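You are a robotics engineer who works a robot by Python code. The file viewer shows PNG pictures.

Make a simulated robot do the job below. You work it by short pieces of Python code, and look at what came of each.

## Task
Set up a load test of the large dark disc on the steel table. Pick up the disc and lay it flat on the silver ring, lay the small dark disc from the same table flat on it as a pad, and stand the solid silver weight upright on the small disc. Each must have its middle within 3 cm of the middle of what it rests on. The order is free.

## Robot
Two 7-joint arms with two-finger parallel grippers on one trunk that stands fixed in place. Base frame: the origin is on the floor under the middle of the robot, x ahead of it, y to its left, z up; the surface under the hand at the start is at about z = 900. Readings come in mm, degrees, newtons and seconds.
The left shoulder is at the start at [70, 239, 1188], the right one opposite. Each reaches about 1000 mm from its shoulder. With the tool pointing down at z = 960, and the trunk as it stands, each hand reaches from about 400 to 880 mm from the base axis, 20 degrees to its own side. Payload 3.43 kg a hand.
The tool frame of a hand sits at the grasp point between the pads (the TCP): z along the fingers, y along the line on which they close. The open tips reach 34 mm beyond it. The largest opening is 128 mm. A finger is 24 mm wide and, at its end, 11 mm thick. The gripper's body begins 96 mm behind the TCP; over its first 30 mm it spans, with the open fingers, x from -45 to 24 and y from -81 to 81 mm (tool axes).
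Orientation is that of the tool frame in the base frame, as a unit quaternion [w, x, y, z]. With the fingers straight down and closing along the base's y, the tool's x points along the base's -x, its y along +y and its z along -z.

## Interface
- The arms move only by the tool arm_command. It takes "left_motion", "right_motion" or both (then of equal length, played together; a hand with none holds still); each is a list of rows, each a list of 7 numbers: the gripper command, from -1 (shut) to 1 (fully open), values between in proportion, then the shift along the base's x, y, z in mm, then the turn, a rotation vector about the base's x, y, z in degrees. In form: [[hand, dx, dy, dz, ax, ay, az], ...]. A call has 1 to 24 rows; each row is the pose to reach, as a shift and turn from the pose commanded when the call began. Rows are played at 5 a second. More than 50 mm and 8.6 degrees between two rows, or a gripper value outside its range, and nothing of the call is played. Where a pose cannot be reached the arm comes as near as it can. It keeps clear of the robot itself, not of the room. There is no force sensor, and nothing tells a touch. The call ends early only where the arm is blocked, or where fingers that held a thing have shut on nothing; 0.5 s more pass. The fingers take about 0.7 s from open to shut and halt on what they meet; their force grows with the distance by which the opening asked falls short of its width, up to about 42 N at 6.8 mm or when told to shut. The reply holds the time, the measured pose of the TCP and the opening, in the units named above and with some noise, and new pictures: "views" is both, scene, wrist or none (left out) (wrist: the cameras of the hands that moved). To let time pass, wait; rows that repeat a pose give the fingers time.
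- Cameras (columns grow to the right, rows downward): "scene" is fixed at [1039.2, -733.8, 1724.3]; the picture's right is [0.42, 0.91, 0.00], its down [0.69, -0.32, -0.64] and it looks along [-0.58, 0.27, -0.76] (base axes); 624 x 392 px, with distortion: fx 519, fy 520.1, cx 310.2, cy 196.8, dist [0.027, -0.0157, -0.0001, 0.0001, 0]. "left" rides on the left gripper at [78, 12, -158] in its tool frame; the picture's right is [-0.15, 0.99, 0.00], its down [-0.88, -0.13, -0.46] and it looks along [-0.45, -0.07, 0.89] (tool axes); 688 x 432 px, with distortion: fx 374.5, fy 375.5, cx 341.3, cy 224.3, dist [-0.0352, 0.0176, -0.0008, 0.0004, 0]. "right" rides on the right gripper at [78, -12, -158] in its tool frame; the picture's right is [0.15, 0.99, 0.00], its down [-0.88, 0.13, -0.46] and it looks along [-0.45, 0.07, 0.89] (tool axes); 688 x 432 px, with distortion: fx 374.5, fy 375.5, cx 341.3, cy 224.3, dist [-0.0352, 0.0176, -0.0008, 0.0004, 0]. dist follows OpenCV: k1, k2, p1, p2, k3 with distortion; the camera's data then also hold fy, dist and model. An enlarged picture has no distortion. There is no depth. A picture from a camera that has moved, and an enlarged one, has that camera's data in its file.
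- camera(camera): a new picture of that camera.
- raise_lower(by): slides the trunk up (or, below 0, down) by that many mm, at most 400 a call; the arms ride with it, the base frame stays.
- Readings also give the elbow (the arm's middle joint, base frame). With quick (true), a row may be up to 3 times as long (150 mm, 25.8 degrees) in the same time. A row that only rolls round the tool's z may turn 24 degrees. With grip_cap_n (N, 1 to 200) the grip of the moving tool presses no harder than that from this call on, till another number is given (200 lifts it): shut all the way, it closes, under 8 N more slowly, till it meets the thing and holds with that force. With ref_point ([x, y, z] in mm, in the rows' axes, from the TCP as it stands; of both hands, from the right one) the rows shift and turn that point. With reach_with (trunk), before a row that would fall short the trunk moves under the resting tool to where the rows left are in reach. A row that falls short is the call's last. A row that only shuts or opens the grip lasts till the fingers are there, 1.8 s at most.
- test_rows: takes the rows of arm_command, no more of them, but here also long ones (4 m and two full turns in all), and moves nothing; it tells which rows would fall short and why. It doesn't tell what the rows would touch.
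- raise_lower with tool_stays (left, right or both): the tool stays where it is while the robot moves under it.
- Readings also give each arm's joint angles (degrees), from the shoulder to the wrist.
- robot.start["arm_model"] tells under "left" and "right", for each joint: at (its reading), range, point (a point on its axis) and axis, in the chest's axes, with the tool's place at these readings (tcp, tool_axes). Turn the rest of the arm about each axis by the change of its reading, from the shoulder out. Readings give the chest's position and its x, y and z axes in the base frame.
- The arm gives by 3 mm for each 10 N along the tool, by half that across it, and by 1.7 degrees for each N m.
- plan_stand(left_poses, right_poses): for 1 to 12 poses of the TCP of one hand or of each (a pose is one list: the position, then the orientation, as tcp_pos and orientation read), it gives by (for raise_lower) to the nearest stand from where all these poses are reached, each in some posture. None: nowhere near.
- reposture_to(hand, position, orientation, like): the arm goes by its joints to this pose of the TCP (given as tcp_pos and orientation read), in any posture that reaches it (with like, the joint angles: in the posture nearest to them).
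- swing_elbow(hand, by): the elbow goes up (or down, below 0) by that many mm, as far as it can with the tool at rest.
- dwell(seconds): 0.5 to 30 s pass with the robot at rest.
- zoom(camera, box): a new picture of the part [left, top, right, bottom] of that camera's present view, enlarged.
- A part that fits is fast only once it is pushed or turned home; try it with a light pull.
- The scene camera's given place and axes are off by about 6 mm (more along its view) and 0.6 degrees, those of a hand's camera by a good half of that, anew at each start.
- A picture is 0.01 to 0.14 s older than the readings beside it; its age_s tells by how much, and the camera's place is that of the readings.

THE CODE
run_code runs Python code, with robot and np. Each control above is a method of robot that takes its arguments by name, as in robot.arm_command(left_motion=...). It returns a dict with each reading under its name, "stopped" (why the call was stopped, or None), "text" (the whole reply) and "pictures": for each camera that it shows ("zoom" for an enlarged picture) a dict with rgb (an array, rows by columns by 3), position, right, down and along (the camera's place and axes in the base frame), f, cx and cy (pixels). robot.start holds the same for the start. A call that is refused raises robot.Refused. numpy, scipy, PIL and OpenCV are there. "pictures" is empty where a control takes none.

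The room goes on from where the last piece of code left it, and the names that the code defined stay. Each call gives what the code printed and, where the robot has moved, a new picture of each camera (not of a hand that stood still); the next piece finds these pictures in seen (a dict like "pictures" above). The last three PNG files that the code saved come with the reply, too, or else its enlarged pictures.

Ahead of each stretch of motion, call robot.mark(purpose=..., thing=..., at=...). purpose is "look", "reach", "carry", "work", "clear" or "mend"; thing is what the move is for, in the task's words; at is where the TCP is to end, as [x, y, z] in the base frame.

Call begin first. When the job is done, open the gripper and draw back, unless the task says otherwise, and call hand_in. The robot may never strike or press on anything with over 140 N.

Request:
begin()

```text
The code runs in /workdir/runs/start0.
time_s: 0.0
left_tcp_pos: [518.0, -65.7, 1156.5]
left_orientation: [-0.001, -0.001, 1.0, 0.0]
left_finger_gap: 127.9
left_joint angles: [103.9, 7.1, -75.4, 93.6, -74.8, 104.9, -89.7]
left_elbow: [485.2, 262.5, 1297.6]
right_tcp_pos: [381.3, -440.8, 1150.4]
right_orientation: [-0.001, 0.0, 1.0, 0.0]
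right_finger_gap: 128.1
right_joint angles: [0.5, 113.4, 18.5, 125.3, -60.3, 90.8, -140.7]
right_elbow: [99.6, -626.0, 1366.4]
trunk travel left (down, up): [-668.0, 272.0]
chest position: [4.2, -2.4, 1188.3]
chest axes: [[1.0, 0.0, -0.0032], [0.0, 1.0, 0.002], [0.0032, -0.002, 1.0]]
at 0 s; pictures: scene, right, left
```

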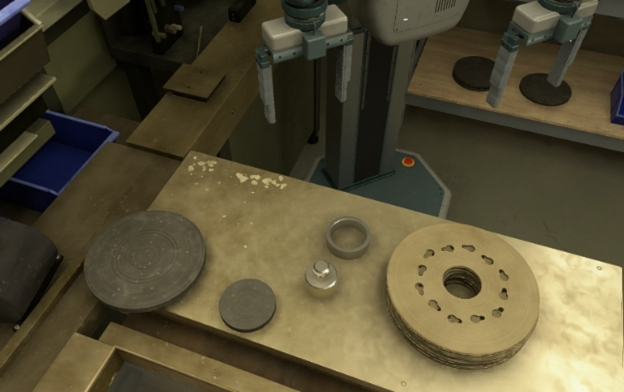

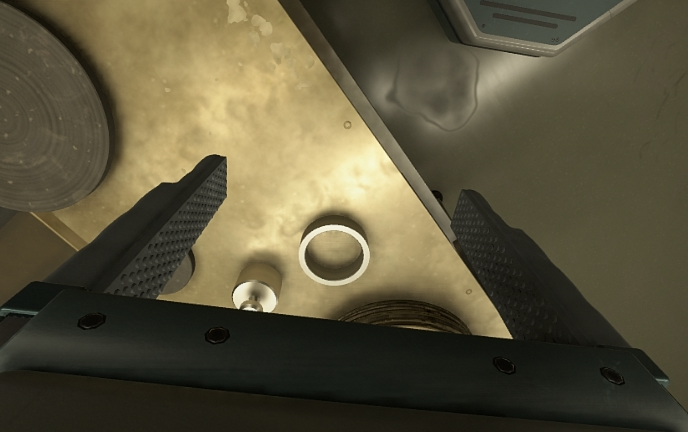

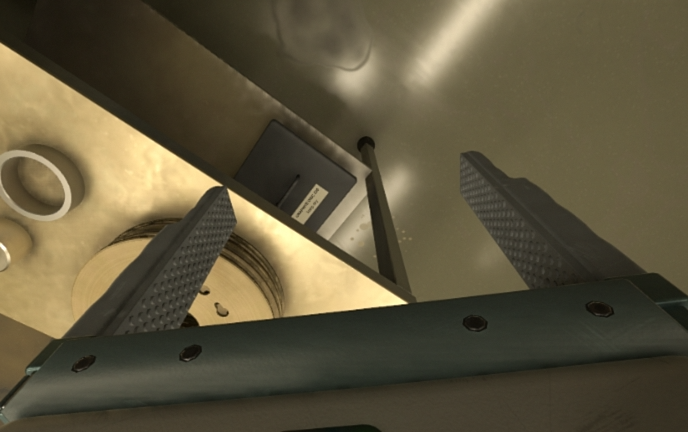

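```python
import cv2, json
from PIL import Image
S=robot.start
print({k:(v if k not in('pictures',) else list(v)) for k,v in S.items()})
for k,p in S['pictures'].items():
    print(k,{a:b for a,b in p.items() if a!='rgb'})
z1=robot.zoom(camera='scene',box=[70,190,290,340])
z2=robot.zoom(camera='scene',box=[200,200,400,345])
z3=robot.zoom(camera='right',box=[150,190,400,330])
print({a:b for a,b in z1['pictures']['zoom'].items() if a!='rgb'}, z1['pictures']['zoom']['rgb'].shape)
```

```text
{'stopped': None, 'text': 'time_s: 0.0\nleft_tcp_pos: [518.0, -65.7, 1156.5]\nleft_orientation: [-0.001, -0.001, 1.0, 0.0]\nleft_finger_gap: 127.9\nleft_joint angles: [103.9, 7.1, -75.4, 93.6, -74.8, 104.9, -89.7]\nleft_elbow: [485.2, 262.5, 1297.6]\nright_tcp_pos: [381.3, -440.8, 1150.4]\nright_orientation: [-0.001, 0.0, 1.0, 0.0]\nright_finger_gap: 128.1\nright_joint angles: [0.5, 113.4, 18.5, 125.3, -60.3, 90.8, -140.7]\nright_elbow: [99.6, -626.0, 1366.4]\ntrunk travel left (down, up): [-668.0, 272.0]\nchest position: [4.2, -2.4, 1188.3]\nchest axes: [[1.0, 0.0, -0.0032], [0.0, 1.0, 0.002], [0.0032, -0.002, 1.0]]', 'time_s': 0.0, 'left_tcp_pos': [518.0, -65.7, 1156.5], 'left_orientation': [-0.001, -0.001, 1.0, 0.0], 'left_finger_gap': 127.9, 'left_joint angles': [103.9, 7.1, -75.4, 93.6, -74.8, 104.9, -89.7], 'left_elbow': [485.2, 262.5, 1297.6], 'right_tcp_pos': [381.3, -440.8, 1150.4], 'right_orientation': [-0.001, 0.0, 1.0, 0.0], 'right_finger_gap': 128.1, 'right_joint angles': [0.5, 113.4, 18.5, 125.3, -60.3, 90.8, -140.7], 'right_elbow': [99.6, -626.0, 1366.4], 'trunk travel left (down, up)': [-668.0, 272.0], 'chest position': [4.2, -2.4, 1188.3], 'chest axes': [[1.0, 0.0, -0.0032], [0.0, 1.0, 0.002], [0.0032, -0.002, 1.0]], 'pictures': ['scene', 'right', 'left'], 'arm_model':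 {'left': {'at': [103.89, 7.05, -75.41, 93.59, -74.83, 104.87, -89.69], 'range': [[-66.0, 170.0], [-23.0, 147.0], [-147.0, 147.0], [2.0, 144.0], [-164.0, 164.0], [-115.0, 115.0], [-172.0, 172.0]], 'point': [[66.2, 165.6, 0.3], [66.2, 241.8, 0.1], [189.9, 257.6, 31.1], [480.3, 263.2, 112.4], [511.1, 161.3, 148.8], [509.6, -59.8, 208.1], [509.9, -59.9, 153.2]], 'axis': [[0.0, -1.0, 0.002], [-0.2433, 0.0019, 0.97], [-0.9626, -0.1232, -0.2412], [0.2654, -0.2518, -0.9307], [0.0064, 0.9657, -0.2594], [1.0, -0.0052, 0.0054], [-0.0053, 0.0029, 1.0]], 'slides': [False, False, False, False, False, False, False], 'tcp': [510.9, -60.5, -27.8], 'tool_axes': [[-1.0, -0.0002, -0.0053], [-0.0002, 1.0, -0.0029], [0.0053, -0.0029, -1.0]]}, 'right': {'at': [0.54, 113.39, 18.47, 125.27, -60.32, 90.83, -140.75], 'range': [[-66.0, 170.0], [-23.0, 147.0], [-147.0, 147.0], [2.0, 144.0], [-164.0, 164.0], [-115.0, 115.0], [-172.0, 172.0]], 'point': [[66.2, -161.0, 0.9], [66.1, -237.1, 1.0], [65.5, -355.0, 52.3], [94.8, -625.9, 181.7], [195.9, -579.8, 199.8], [373.1, -434.9, 203.7], [373.4, -435.1, 148.7]], 'axis': [[0.0, -1.0, 0.002], [-0.9999, 0.0, -0.0126], [-0.005, -0.9171, 0.3987], [-0.3278, 0.3782, 0.8658], [0.7742, 0.6328, 0.0167], [-0.6328, 0.7743, -0.0059], [0.0055, -0.0031, -1.0]], 'slides': [False, False, False, False, False, False, False], 'tcp': [374.4, -435.7, -32.3], 'tool_axes': [[-1.0, 0.0, -0.0055], [0.0, 1.0, -0.0031], [0.0055, -0.0031, -1.0]]}}}
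scene {'position': array([1039.2, -733.8, 1724.3]), 'right': array([0.4212, 0.907 , 0.    ]), 'down': array([ 0.6938, -0.3222, -0.6441]), 'along': array([-0.5842,  0.2713, -0.7649]), 'f': 519.0, 'cx': 310.2, 'cy': 196.8, 'fy': 520.1, 'dist': array([ 0.027 , -0.0157, -0.0001,  0.0001,  0.    ]), 'model': 'radial', 'age_s': 0.015}
right {'position': array([ 304.5, -450.6, 1308.2]), 'right': array([-0.1463,  0.9892,  0.0014]), 'down': array([0.8813, 0.1298, 0.4545]), 'along': array([ 0.4494,  0.0677, -0.8907]), 'f': 374.5, 'cx': 341.3, 'cy': 224.3, 'fy': 375.5, 'dist': array([-0.0352,  0.0176, -0.0008,  0.0004,  0.    ]), 'model': 'radial', 'age_s': 0.046}
left {'position': array([ 440.1,  -55.2, 1313.4]), 'right': array([1.470e-01, 9.891e-01, 4.000e-04]), 'down': array([ 0.8809, -0.1311,  0.4549]), 'along': array([ 0.45  , -0.0664, -0.8905]), 'f': 374.5, 'cx': 341.3, 'cy': 224.3, 'fy': 375.5, 'dist': array([-0.0352,  0.0176, -0.0008,  0.0004,  0.    ]), 'model': 'radial', 'age_s': 0.037}
{'position': array([1039.2, -733.8, 1724.3]), 'right': array([0.4212, 0.907 , 0.    ]), 'down': array([ 0.6938, -0.3222, -0.6441]), 'along': array([-0.5842,  0.2713, -0.7649]), 'f': 1349.7, 'cx': 648.9, 'cy': 17.5, 'age_s': 0.015} (388, 624, 3)
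at 0 s; pictures: 002_zoom.png, 003_zoom.png, 004_zoom.png
```

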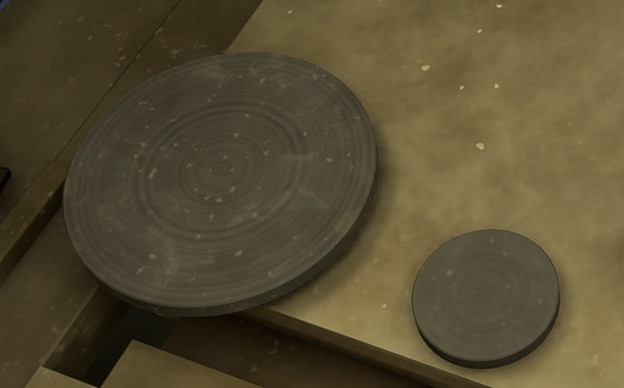

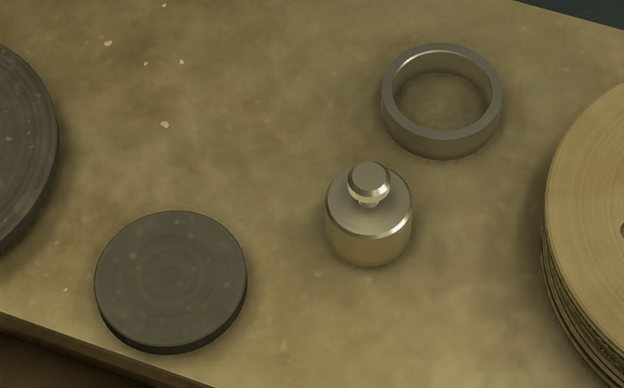

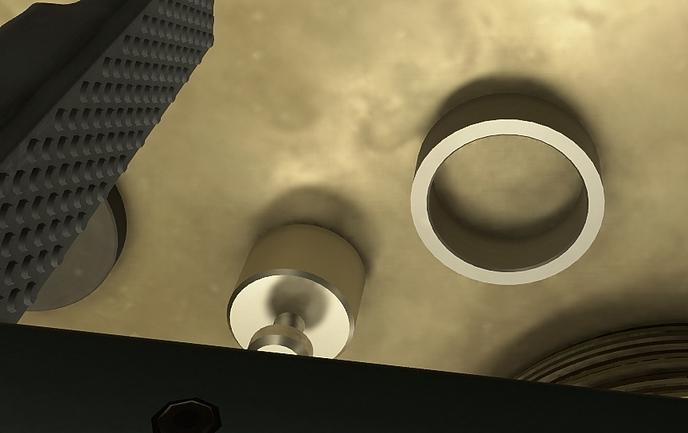

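```python
from scipy.spatial.transform import Rotation as Rot
from scipy.optimize import least_squares
def K_(p): return np.array([[p['f'],0,p['cx']],[0,p.get('fy',p['f']),p['cy']],[0,0,1.]])
def Rc(p): return np.array([p['right'],p['down'],p['along']],float)
def ray(p,uv):
    uv=np.array(uv,float).reshape(-1,1,2)
    n=cv2.undistortPoints(uv,K_(p),np.array(p.get('dist',np.zeros(5)),float)).reshape(-1,2)
    d=np.c_[n,np.ones(len(n))]@Rc(p)
    return d/np.linalg.norm(d,axis=1,keepdims=True)
def onz(p,uv,z):
    d=ray(p,uv);o=np.array(p['position'],float)
    return o+d*((z-o[2])/d[:,2])[:,None]
def proj(p,X):
    X=np.array(X,float).reshape(-1,3)
    c=(X-p['position'])@Rc(p).T
    uv,_=cv2.projectPoints(c,np.zeros(3),np.zeros(3),K_(p),np.array(p.get('dist',np.zeros(5)),float))
    return uv.reshape(-1,2)
def tri(obs):
    A=np.zeros((3,3));b=np.zeros(3);L=[]
    for p,uv in obs:
        d=ray(p,uv)[0];M=np.eye(3)-np.outer(d,d);A+=M;b+=M@p['position'];L.append((M,p['position']))
    X=np.linalg.solve(A,b)
    return X,[float(np.linalg.norm(M@(X-o))) for M,o in L]
def Z(cam,box): return robot.zoom(camera=cam,box=box)['pictures']['zoom']
def save(img,name,s=1,g=1.0):
    im=np.asarray(img)
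    if g!=1: im=(255*(im/255.)**g).astype(np.uint8)
    if s!=1: im=cv2.resize(im,None,fx=s,fy=s,interpolation=cv2.INTER_CUBIC)
    Image.fromarray(im).save(name)
np.set_printoptions(precision=1,suppress=True)
P0=S['pictures']
zA=z1['pictures']['zoom'];zB=z2['pictures']['zoom'];zC=z3['pictures']['zoom']
zD=Z('right',[0,0,220,290])
zE=Z('left',[0,130,160,290])
save(P0['scene']['rgb'],'a.png',2,0.7)
save(zD['rgb'],'b.png',2,0.8)
save(zE['rgb'],'c.png',1.5)
```

```text
at 0 s; pictures: a.png, b.png, c.png
```

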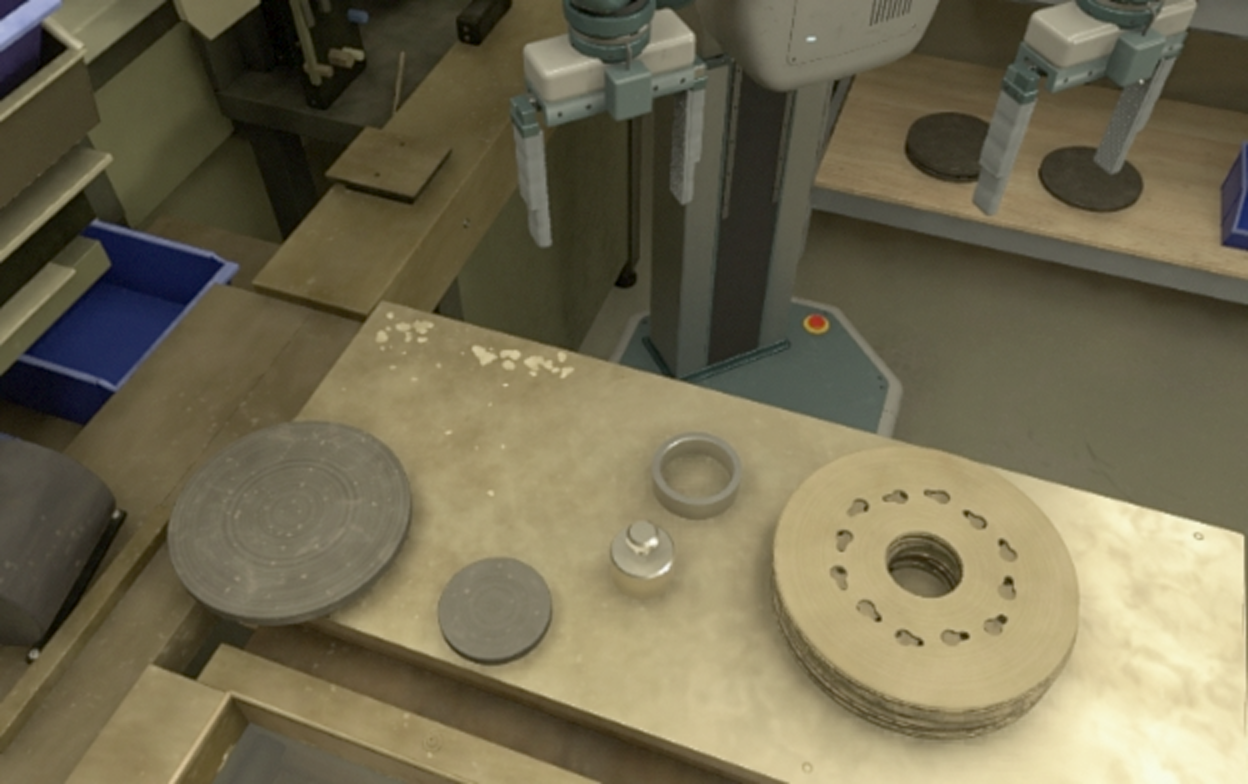

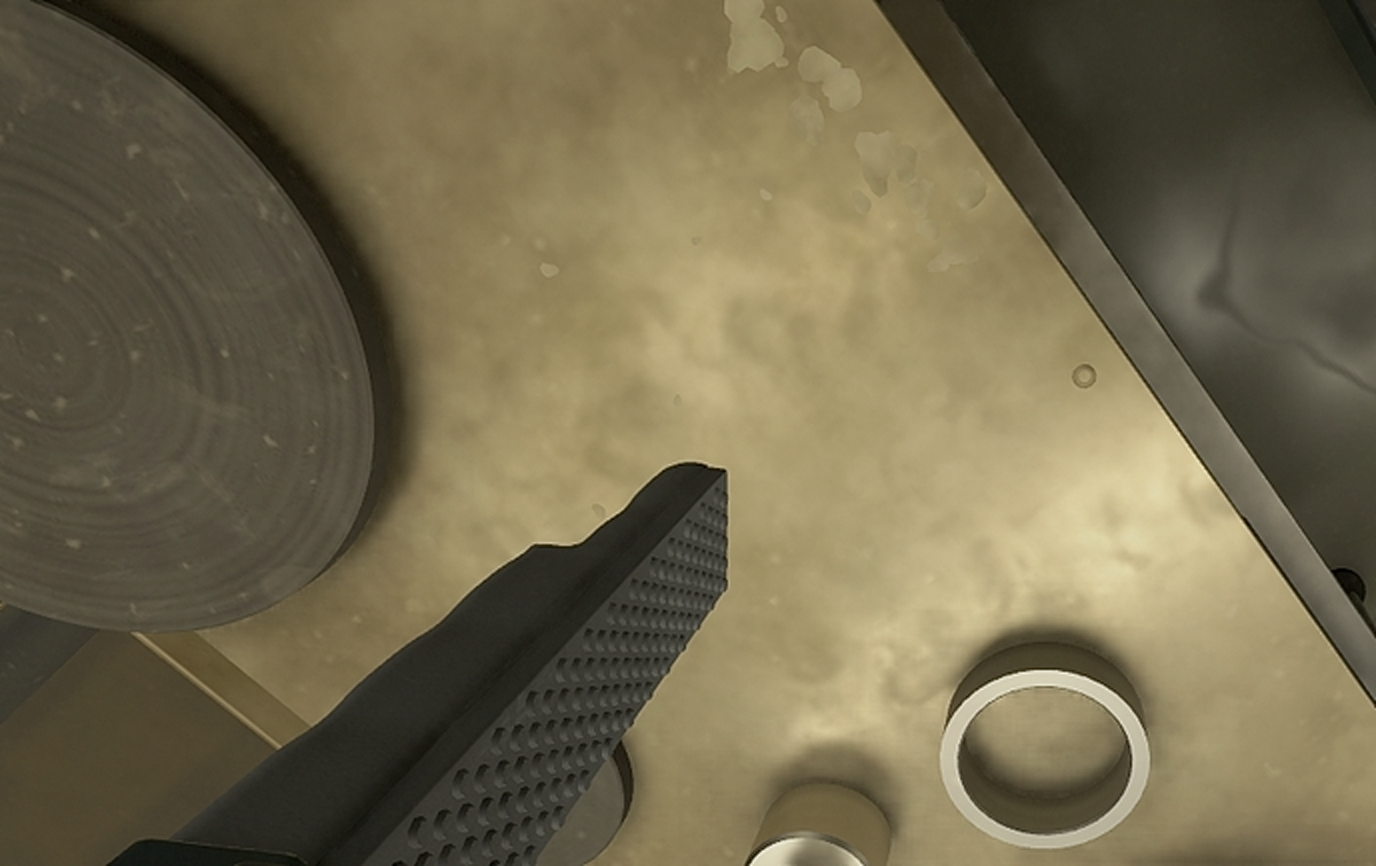

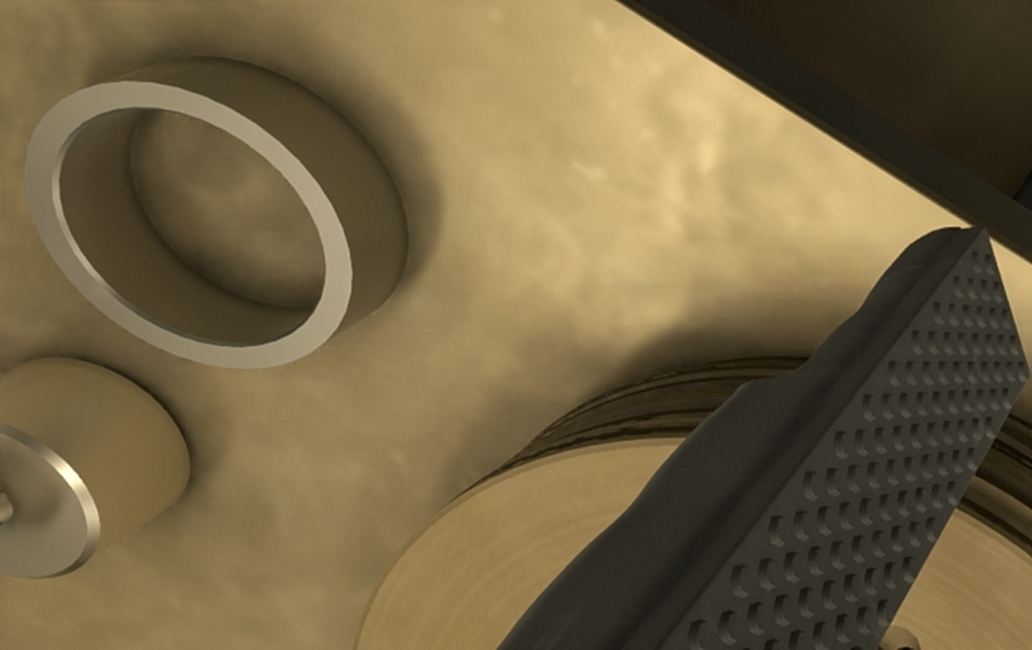

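```python
def fitc(obs,x0,fixz=None):
    def res(x):
        z=x[2] if fixz is None else fixz
        r=[]
        for p,uv in obs:
            q=onz(p,uv,z); r+=list(np.hypot(q[:,0]-x[0],q[:,1]-x[1])-x[3])
        return r
    s=least_squares(res,x0); 
    x=s.x.copy()
    if fixz is not None:x[2]=fixz
    return x,np.array(s.fun)
rB=[(381,92),(503,94),(441,43),(442,141)]
rC=[(411,203),(605,203),(507,119),(508,285)]
rE=np.array([(26,170),(352,272),(130,81),(250,368)])/1.5
print(fitc([(zB,rB),(zC,rC),(zE,rE)],[530,-430,930,40]))
print(fitc([(zC,rC),(zE,rE)],[530,-430,930,40]))
print(fitc([(zC,rC),(zB,rB)],[530,-430,930,40]))
# table specks
print(tri([(zB,(164,124.5)),(zD,(549/2,270/2))]))
print(tri([(zB,(181,62)),(zD,(766/2,194/2))]))
# large disc top
dA=[(63,200),(376,155),(255,52),(180,306),(100,111),(160,69),(340,85),(343,235),(280,285),(90,270)]
dD=np.array([(373,420),(60,3),(200,102),(300,217),(350,310),(340,553),(260,612),(150,631),(30,612)])/2
print(fitc([(zA,dA),(zD,dD)],[530,-730,920,110]))
print(tri([(zA,(223,169)),(zD,(38/2,345/2))]))
sc=P0['scene']
for n,uv in dict(c1=(382,301),e1=(297,418),f1=(318,621),f2=(780,781),b1=(1243,533),b2=(800,413)).items():
    print(n,onz(sc,np.array(uv)/2,900))
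```

```text
(array([ 541.1, -423.1,  923.9,   42.8]), array([-0.2,  0.9, -0.5,  0.4,  0.6, -0.5, -1.2,  1.6, -0. , -0.6,  1.8,
       -2.3]))
(array([ 540.6, -423. ,  924.7,   42.6]), array([ 0.9, -0.7, -1.1,  1.8, -0.6,  0.2,  1.6, -2. ]))
(array([ 542.2, -423.3,  924.6,   42.8]), array([ 0.1, -0.3,  0.1, -0. ,  0. ,  0.4, -0.1, -0.2]))
(array([ 407.3, -620.8,  839. ]), [29.222982166108054, 29.22298216610808])
(array([ 356.2, -563.7,  814.6]), [4.07417789955368, 4.074177899553659])
(array([ 426.7, -784.8,  923. ,  108.6]), array([-1.5,  1.2, -2.1, -1.1,  2.1,  1.5, -3.2,  0.6,  0.5, -1.5,  0.1,
        1.6, -0.2, -0.3,  0.3,  1.1, -0.3, -0.5,  1.6]))
(array([ 427.4, -783.4,  924.4]), [1.1349594359803503, 1.1349594359807331])
c1 [[ 174.4 -626.7  900. ]]
e1 [[ 300.6 -753.   900. ]]
f1 [[ 533.5 -790.6  900. ]]
f2 [[ 823.8 -495.1  900. ]]
b1 [[805.3  10.6 900. ]]
b2 [[ 510.3 -286.   900. ]]
at 0 s; pictures: none, as the robot has not moved
```

```python
print(tri([(zA,(480,146)),(zD,(549/2,270/2))]))
print(tri([(zB,(108,43)),(zD,(549/2,270/2))]))
zF=Z('scene',[60,250,180,325])
zG=Z('scene',[70,130,250,260])
zH=Z('scene',[0,100,330,392])
save(zF['rgb'],'a.png',2,0.55)
save(zG['rgb'],'b.png',2,0.6)
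save(zH['rgb'],'c.png',2,0.6)
```

```text
(array([ 407.3, -620.5,  839.4]), [29.393799453745448, 29.393799453745334])
(array([ 382.1, -620.7,  900.2]), [1.139591316455924, 1.1395913164561304])
at 0 s; pictures: a.png, b.png, c.png
```

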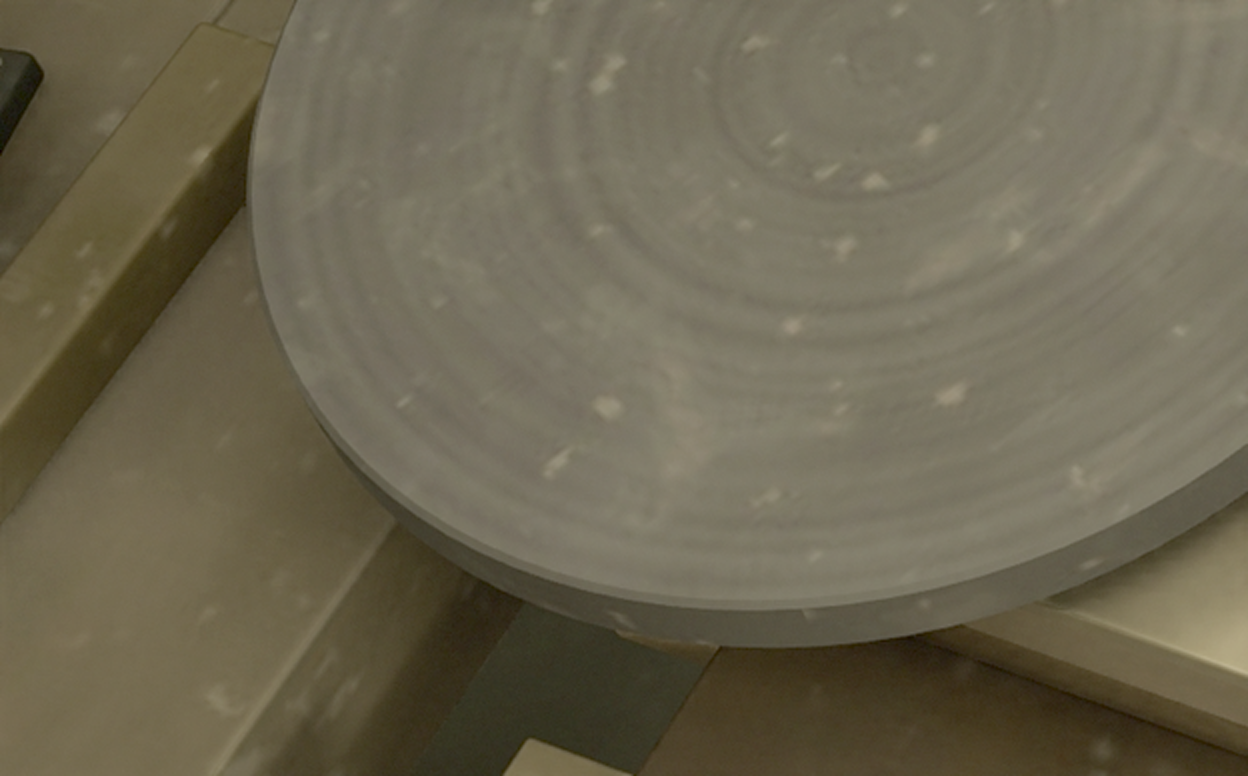

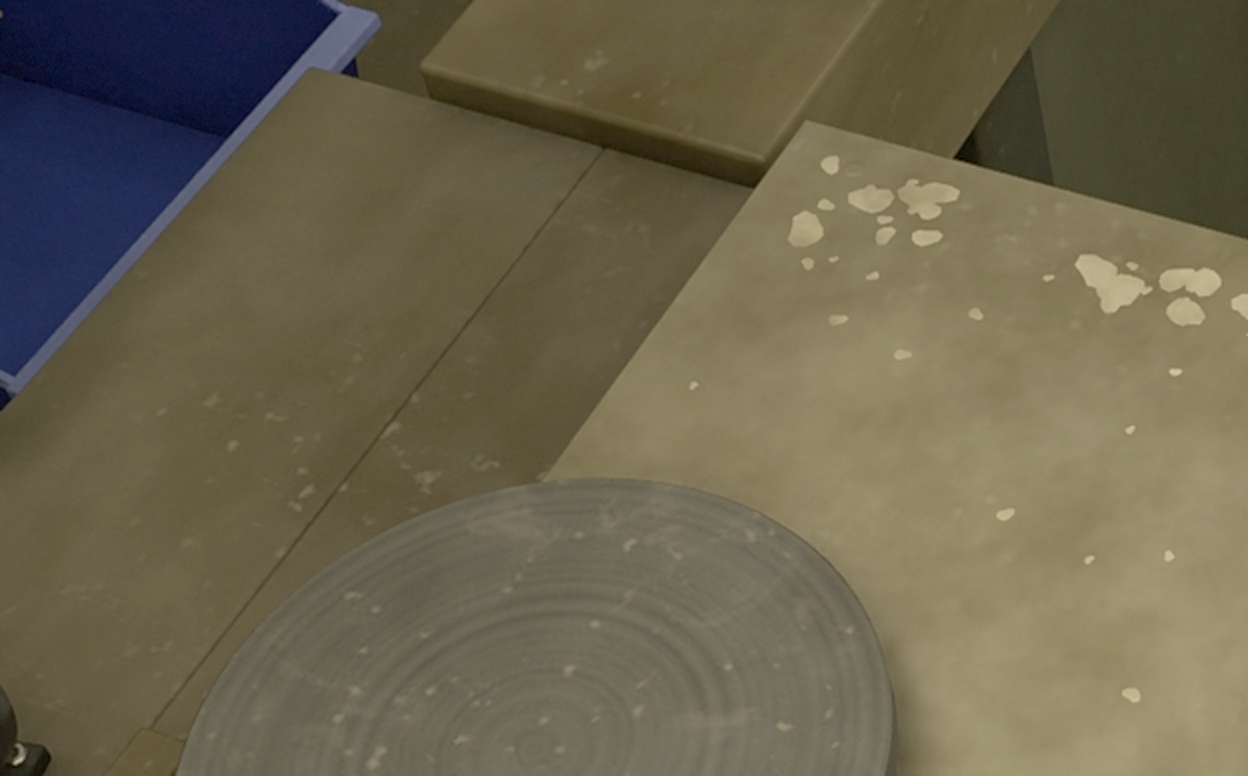

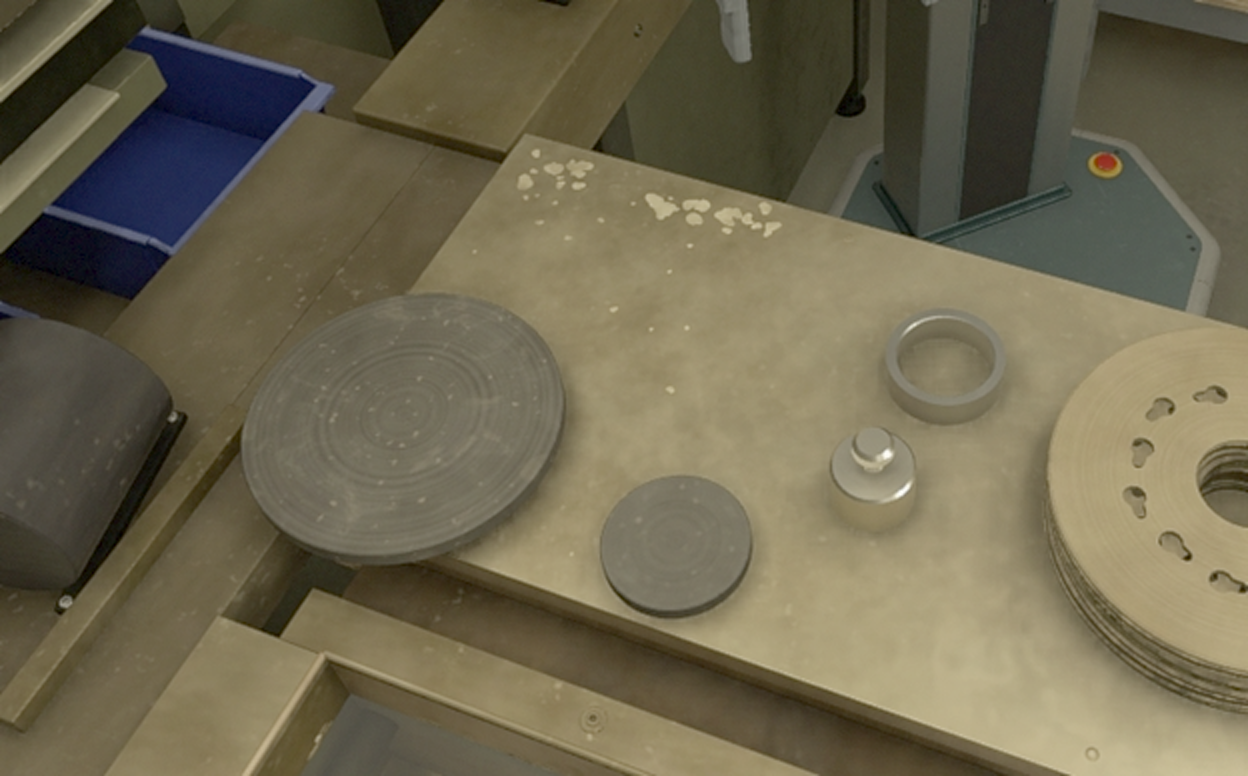

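```python
U=np.array([1,1,0])/2**.5; V=np.array([1,-1,0])/2**.5; Zv=np.array([0,0,1.])
def uv_(X): X=np.array(X,float); return np.stack([X@U,X@V,X@Zv],-1)
def W(u,v,z): return u*U+v*V+z*Zv
def rect(p,z,ur,vr,s):
    us=np.arange(ur[0],ur[1],1/s);vs=np.arange(vr[0],vr[1],1/s)
    uu,vv=np.meshgrid(us,vs)
    X=uu[...,None]*U+vv[...,None]*V+z*Zv
    q=proj(p,X.reshape(-1,3)).reshape(*uu.shape,2).astype(np.float32)
    return cv2.remap(p['rgb'],q[...,0],q[...,1],cv2.INTER_CUBIC)
zI=Z('scene',[75,205,215,315]); zJ=Z('right',[0,0,140,220])
a=rect(zI,920,(-380,-120),(730,990),2.5);b=rect(zJ,920,(-380,-120),(730,990),2.5)
save(np.hstack([a,b]),'a.png',1,0.6)
zK=Z('right',[40,90,150,220]); save(zK['rgb'],'b.png',1.5,0.55)
zL=Z('scene',[150,260,220,320]); save(zL['rgb'],'c.png',1.5,0.55)
```

```text
at 0 s; pictures: a.png, b.png, c.png
```

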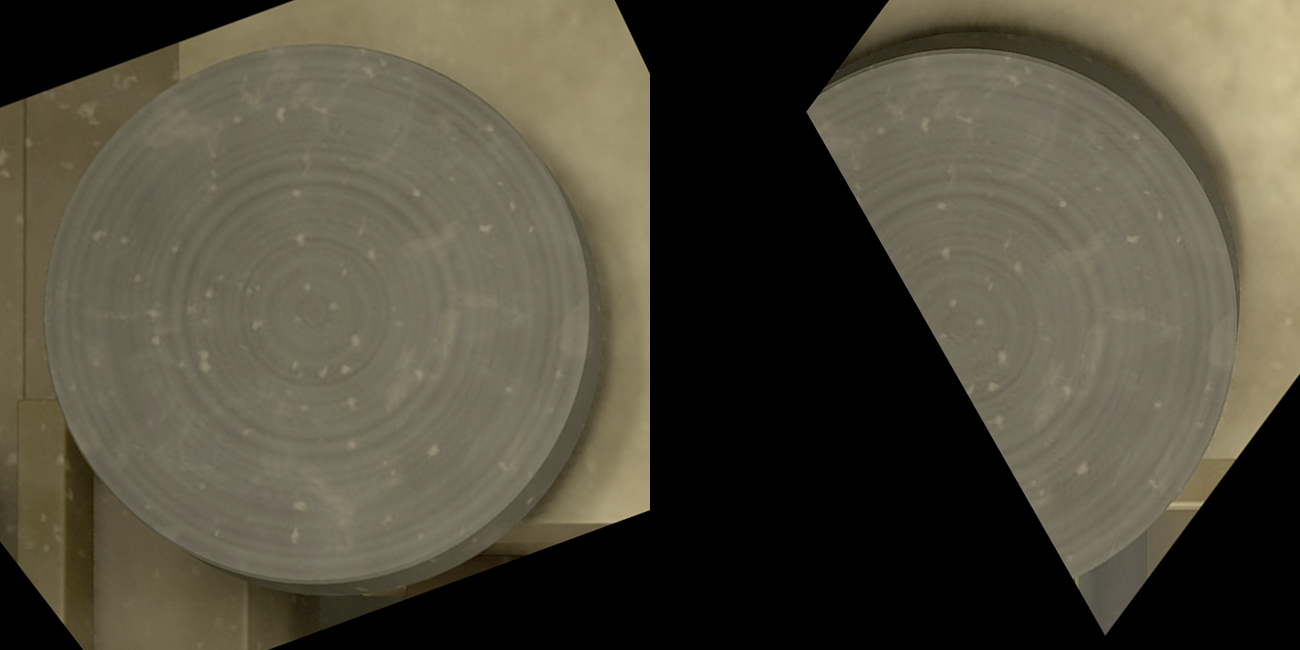

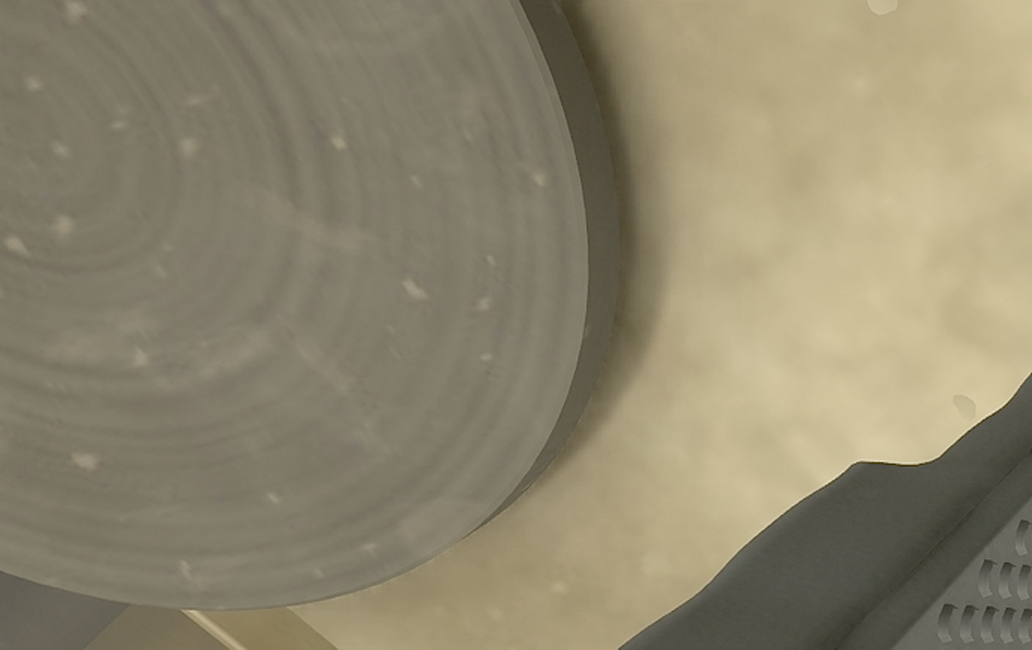

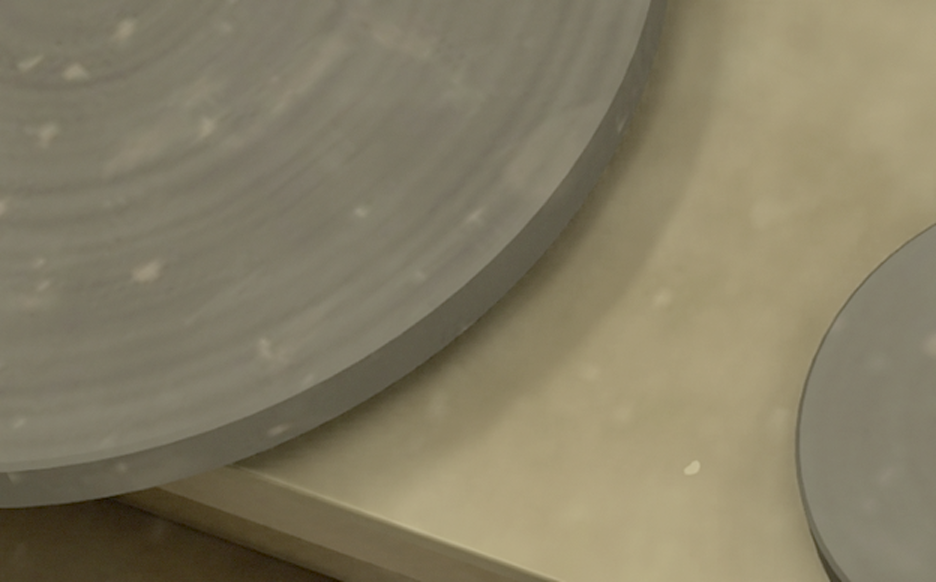

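```python
h=lambda *a,s=2:np.array(a)/s
print('table')
print(tri([(zK,h(963,405,s=1.5)),(zL,h(692,467,s=1.5))]))
print(tri([(zD,h(766,194)),(zG,h(1175,372))]))
print(tri([(zD,h(696,241)),(zG,h(1130,430))]))
print(tri([(zD,h(549,270)),(zG,h(1005,514))]))
print(tri([(zD,h(677,399)),(zG,h(1169,556))]))
print(tri([(zD,h(782,14)),(zG,h(1132,266))]))
print('disc')
def rr(p,q,z=920): 
    X=W(-380+q[0]/2.5,730+q[1]/2.5,z); return (p,proj(p,X)[0])
for qa,qb in [((333,307),(329,322)),((300,239),(296,253)),((433,451),(432,468)),((485,228),(482,239)),((281,114),(275,124)),((416,193),(412,204)),((508,389),(507,405))]:
    X,e=tri([rr(zI,qa),rr(zJ,qb)]);print(X,uv_(X),e)
# rim top and bottom edges
top=h((10,470),(200,428),(400,330),(550,200),(620,85),s=1.5); bot=h((10,507),(200,473),(400,376),(550,247),(630,125),s=1.5)
c=W(-380+317/2.5,730+313/2.5,920)
for z in (920,915,910,905,900):
    print(z,np.linalg.norm((onz(zL,top,z)-c)[:,:2],axis=1),np.linalg.norm((onz(zL,bot,z)-c)[:,:2],axis=1))
```

```text
table
(array([ 509.2, -683.3,  778.3]), [27.71856795609459, 27.71856795609439])
(array([ 346.4, -546.4,  899.1]), [1.144806426103912, 1.1448064261042719])
(array([ 365. , -569.9,  899.8]), [1.1334987703166381, 1.1334987703165569])
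(array([ 382. , -620.7,  900.3]), [1.0964229071579852, 1.0964229071579006])
(array([ 421.4, -577.1,  899.5]), [1.2028722420630664, 1.2028722420631746])
(array([ 292.4, -542.5,  898.9]), [1.2867615498825622, 1.2867615498825884])
disc
[ 430.6 -778.1  924.2] [-245.7  854.7  924.2] [1.105852405541545, 1.1058524055414307]
[ 402.1 -768.2  924. ] [-258.9  827.6  924. ] [1.0510617730595342, 1.0510617730594687]
[ 499.9 -790.2  924.5] [-205.3  912.3  924.5] [0.7327116934179286, 0.7327116934180319]
[ 450.6 -713.1  923.1] [-185.6  822.8  923.1] [0.9907790154619266, 0.9907790154620376]
[ 360.5 -738.6  923. ] [-267.4  777.1  923. ] [1.3015598078691872, 1.3015598078693262]
[ 421.2 -722.7  923.1] [-213.2  808.8  923.1] [1.1082800313051897, 1.1082800313053078]
[ 503.4 -751.8  924.3] [-175.6  887.6  924.3] [0.8097763294974958, 0.8097763294976812]
920 [107.9 107.3 108.  109.5 109.1] [115.2 116.1 115.9 115.7 114.5]
915 [105.1 104.2 104.9 106.9 107.1] [112.4 113.  112.9 113.1 112.4]
910 [102.4 101.  101.9 104.4 105.2] [109.7 110.  109.9 110.5 110.3]
905 [ 99.6  97.9  98.8 101.9 103.4] [107.  106.9 106.8 107.9 108.3]
900 [ 96.9  94.8  95.8  99.5 101.7] [104.3 103.9 103.8 105.3 106.4]
at 0 s; pictures: none, as the robot has not moved
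```

```python
zM=Z('scene',[290,245,360,305]); zN=Z('right',[220,250,300,320]); zO=Z('scene',[205,270,295,340])
save(zM['rgb'],'a.png',1.5,0.7);save(zN['rgb'],'b.png',1.5,0.8);save(zO['rgb'],'c.png',1.5,0.7)
zP=Z('right',[150,235,215,300])
# stack top
st_s=h((775,555),(1078,598),(905,447),(940,710),(830,662),(1040,510))
st_l=[(71,300),(78,272),(100,250),(130,238),(272,312),(255,280),(232,259)]
x,e=fitc([(sc,st_s),(P0['left'],st_l)],[700,-270,940,140]);print(x,uv_(x[:3]),e, np.hypot(x[0]-541,x[1]+423)-x[3])
```

```text
[ 731.2 -308.4  954.2  126.7] [299.  735.  954.2] [-2.8  0.1 -1.2  1.3 -0.9  0.6  1.5  0.9  0.2  0.6 -2.3  0.3  1.8] 95.28536607394206
at 0 s; pictures: a.png, b.png, c.png
```

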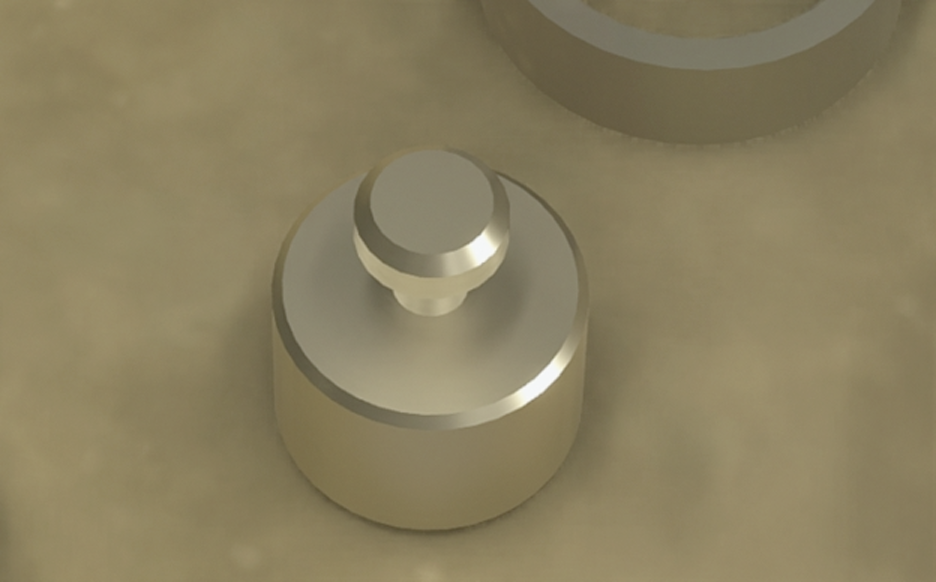

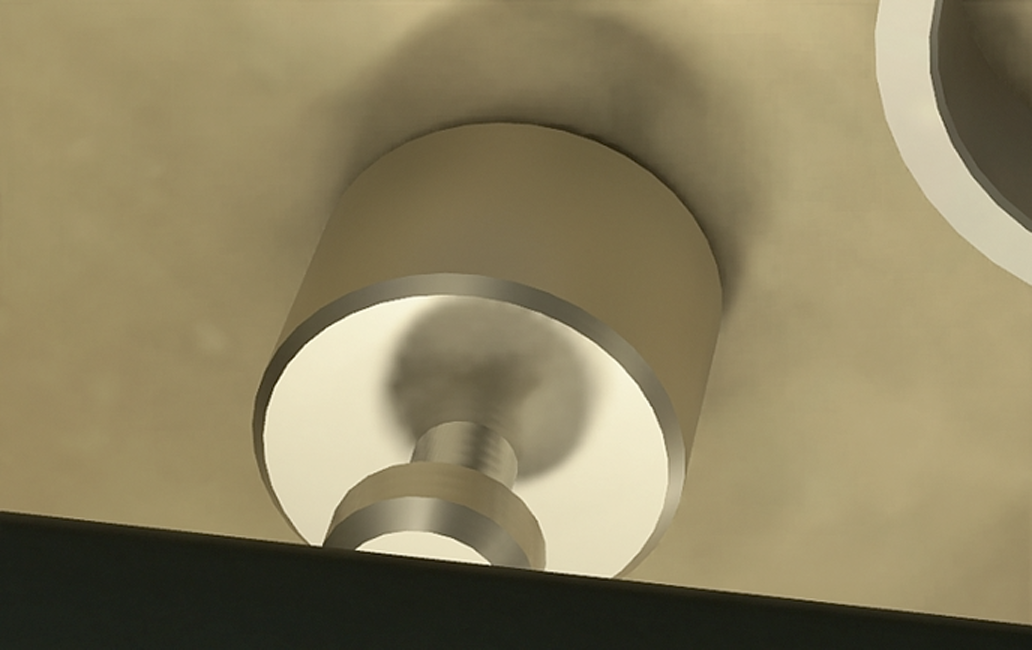

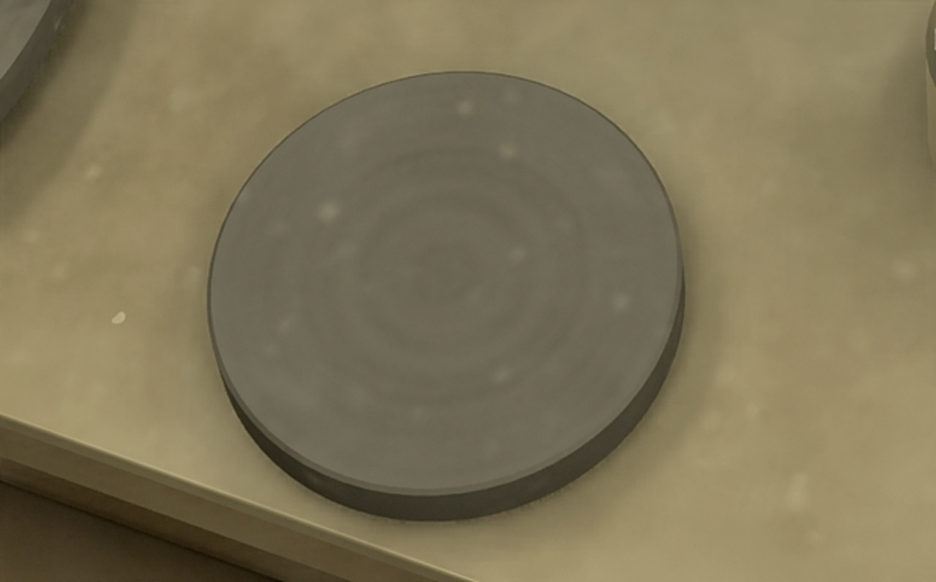

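```python
def show(n,r): print(n,r[0],uv_(r[0][:3]),r[1])
show('w shoulder',fitc([(zM,h((283,290),(578,295),(430,415),(330,380),(540,372),(530,195),s=1.5)),(zN,h((263,430),(668,470),(450,295),(320,335),(600,352),(635,558),(300,530),s=1.5))],[590,-510,940,28]))
show('w knob top',fitc([(zM,h((371,203),(494,203),(432,150),(432,254),s=1.5)),(zN,h((360,548),(420,531),(460,541),(488,563),s=1.5))],[590,-510,970,12]))
show('w base',fitc([(zM,h((430,530),(330,497),(530,492),(285,440),s=1.5)),(zN,h((500,122),(400,145),(620,153),(700,228),(350,187),s=1.5))],[590,-510,900,28]))
wk=fitc([(zM,h((354,220),(510,220),(432,278),s=1.5))],[590,-510,970,12],fixz=965);show('knob',wk)
for z in (908,912,916):
    show('small top',fitc([(zO,h((208,300),(683,270),(465,71),(425,495),(280,143),(620,132),(610,420),(270,437),s=1.5))],[590,-660,910,48],fixz=z))
show('small base',fitc([(zO,h((430,521),(300,480),(600,455),(665,370),(245,428),s=1.5))],[590,-660,910,48],fixz=901))
zQ=Z('scene',[375,215,550,375]); zR=Z('left',[60,200,300,340]); zS=Z('right',[320,280,490,345])
save(zQ['rgb'],'a.png',2,0.9);save(zR['rgb'],'b.png',2,0.8);save(zS['rgb'],'c.png',2,0.7)
```

```text
w shoulder [ 609.1 -513.2  940.    26.7] [ 67.8 793.6 940. ] [-0.3  0.2  0.1 -0.1 -0.1  0.   0.4  0.   0.3  0.1 -0.4  0.  -0.2]
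w knob top [ 601.7 -510.8  955.4   11.2] [ 64.2 786.7 955.4] [-1.6  1.3 -0.  -0.2  5.7 -2.4 -3.3  0.4]
w base [ 608.8 -513.3  901.3   28.1] [ 67.5 793.4 901.3] [ 0.3 -0.2 -0.  -0.4 -0.   0.3 -0.2  0.   0.3]
knob [ 609.3 -513.2  965.    13.9] [ 68.  793.7 965. ] [ 0.  0. -0.]
small top [ 589.7 -646.6  908.    49.4] [-40.3 874.2 908. ] [ 0.   0.5  0.2  0.1 -0.  -0.4 -0.3 -0.1]
small top [ 591.9 -647.   912.    49.2] [-39. 876. 912.] [ 0.   0.5  0.1  0.1 -0.  -0.4 -0.3 -0.1]
small top [ 594.1 -647.5  916.    48.9] [-37.7 877.9 916. ] [ 0.   0.5  0.1  0.1 -0.  -0.4 -0.3 -0.1]
small base [ 592.2 -647.6  901.    48.8] [-39.2 876.7 901. ] [ 0.4 -0.3 -0.3  0.1  0.1]
at 0 s; pictures: a.png, b.png, c.png
```

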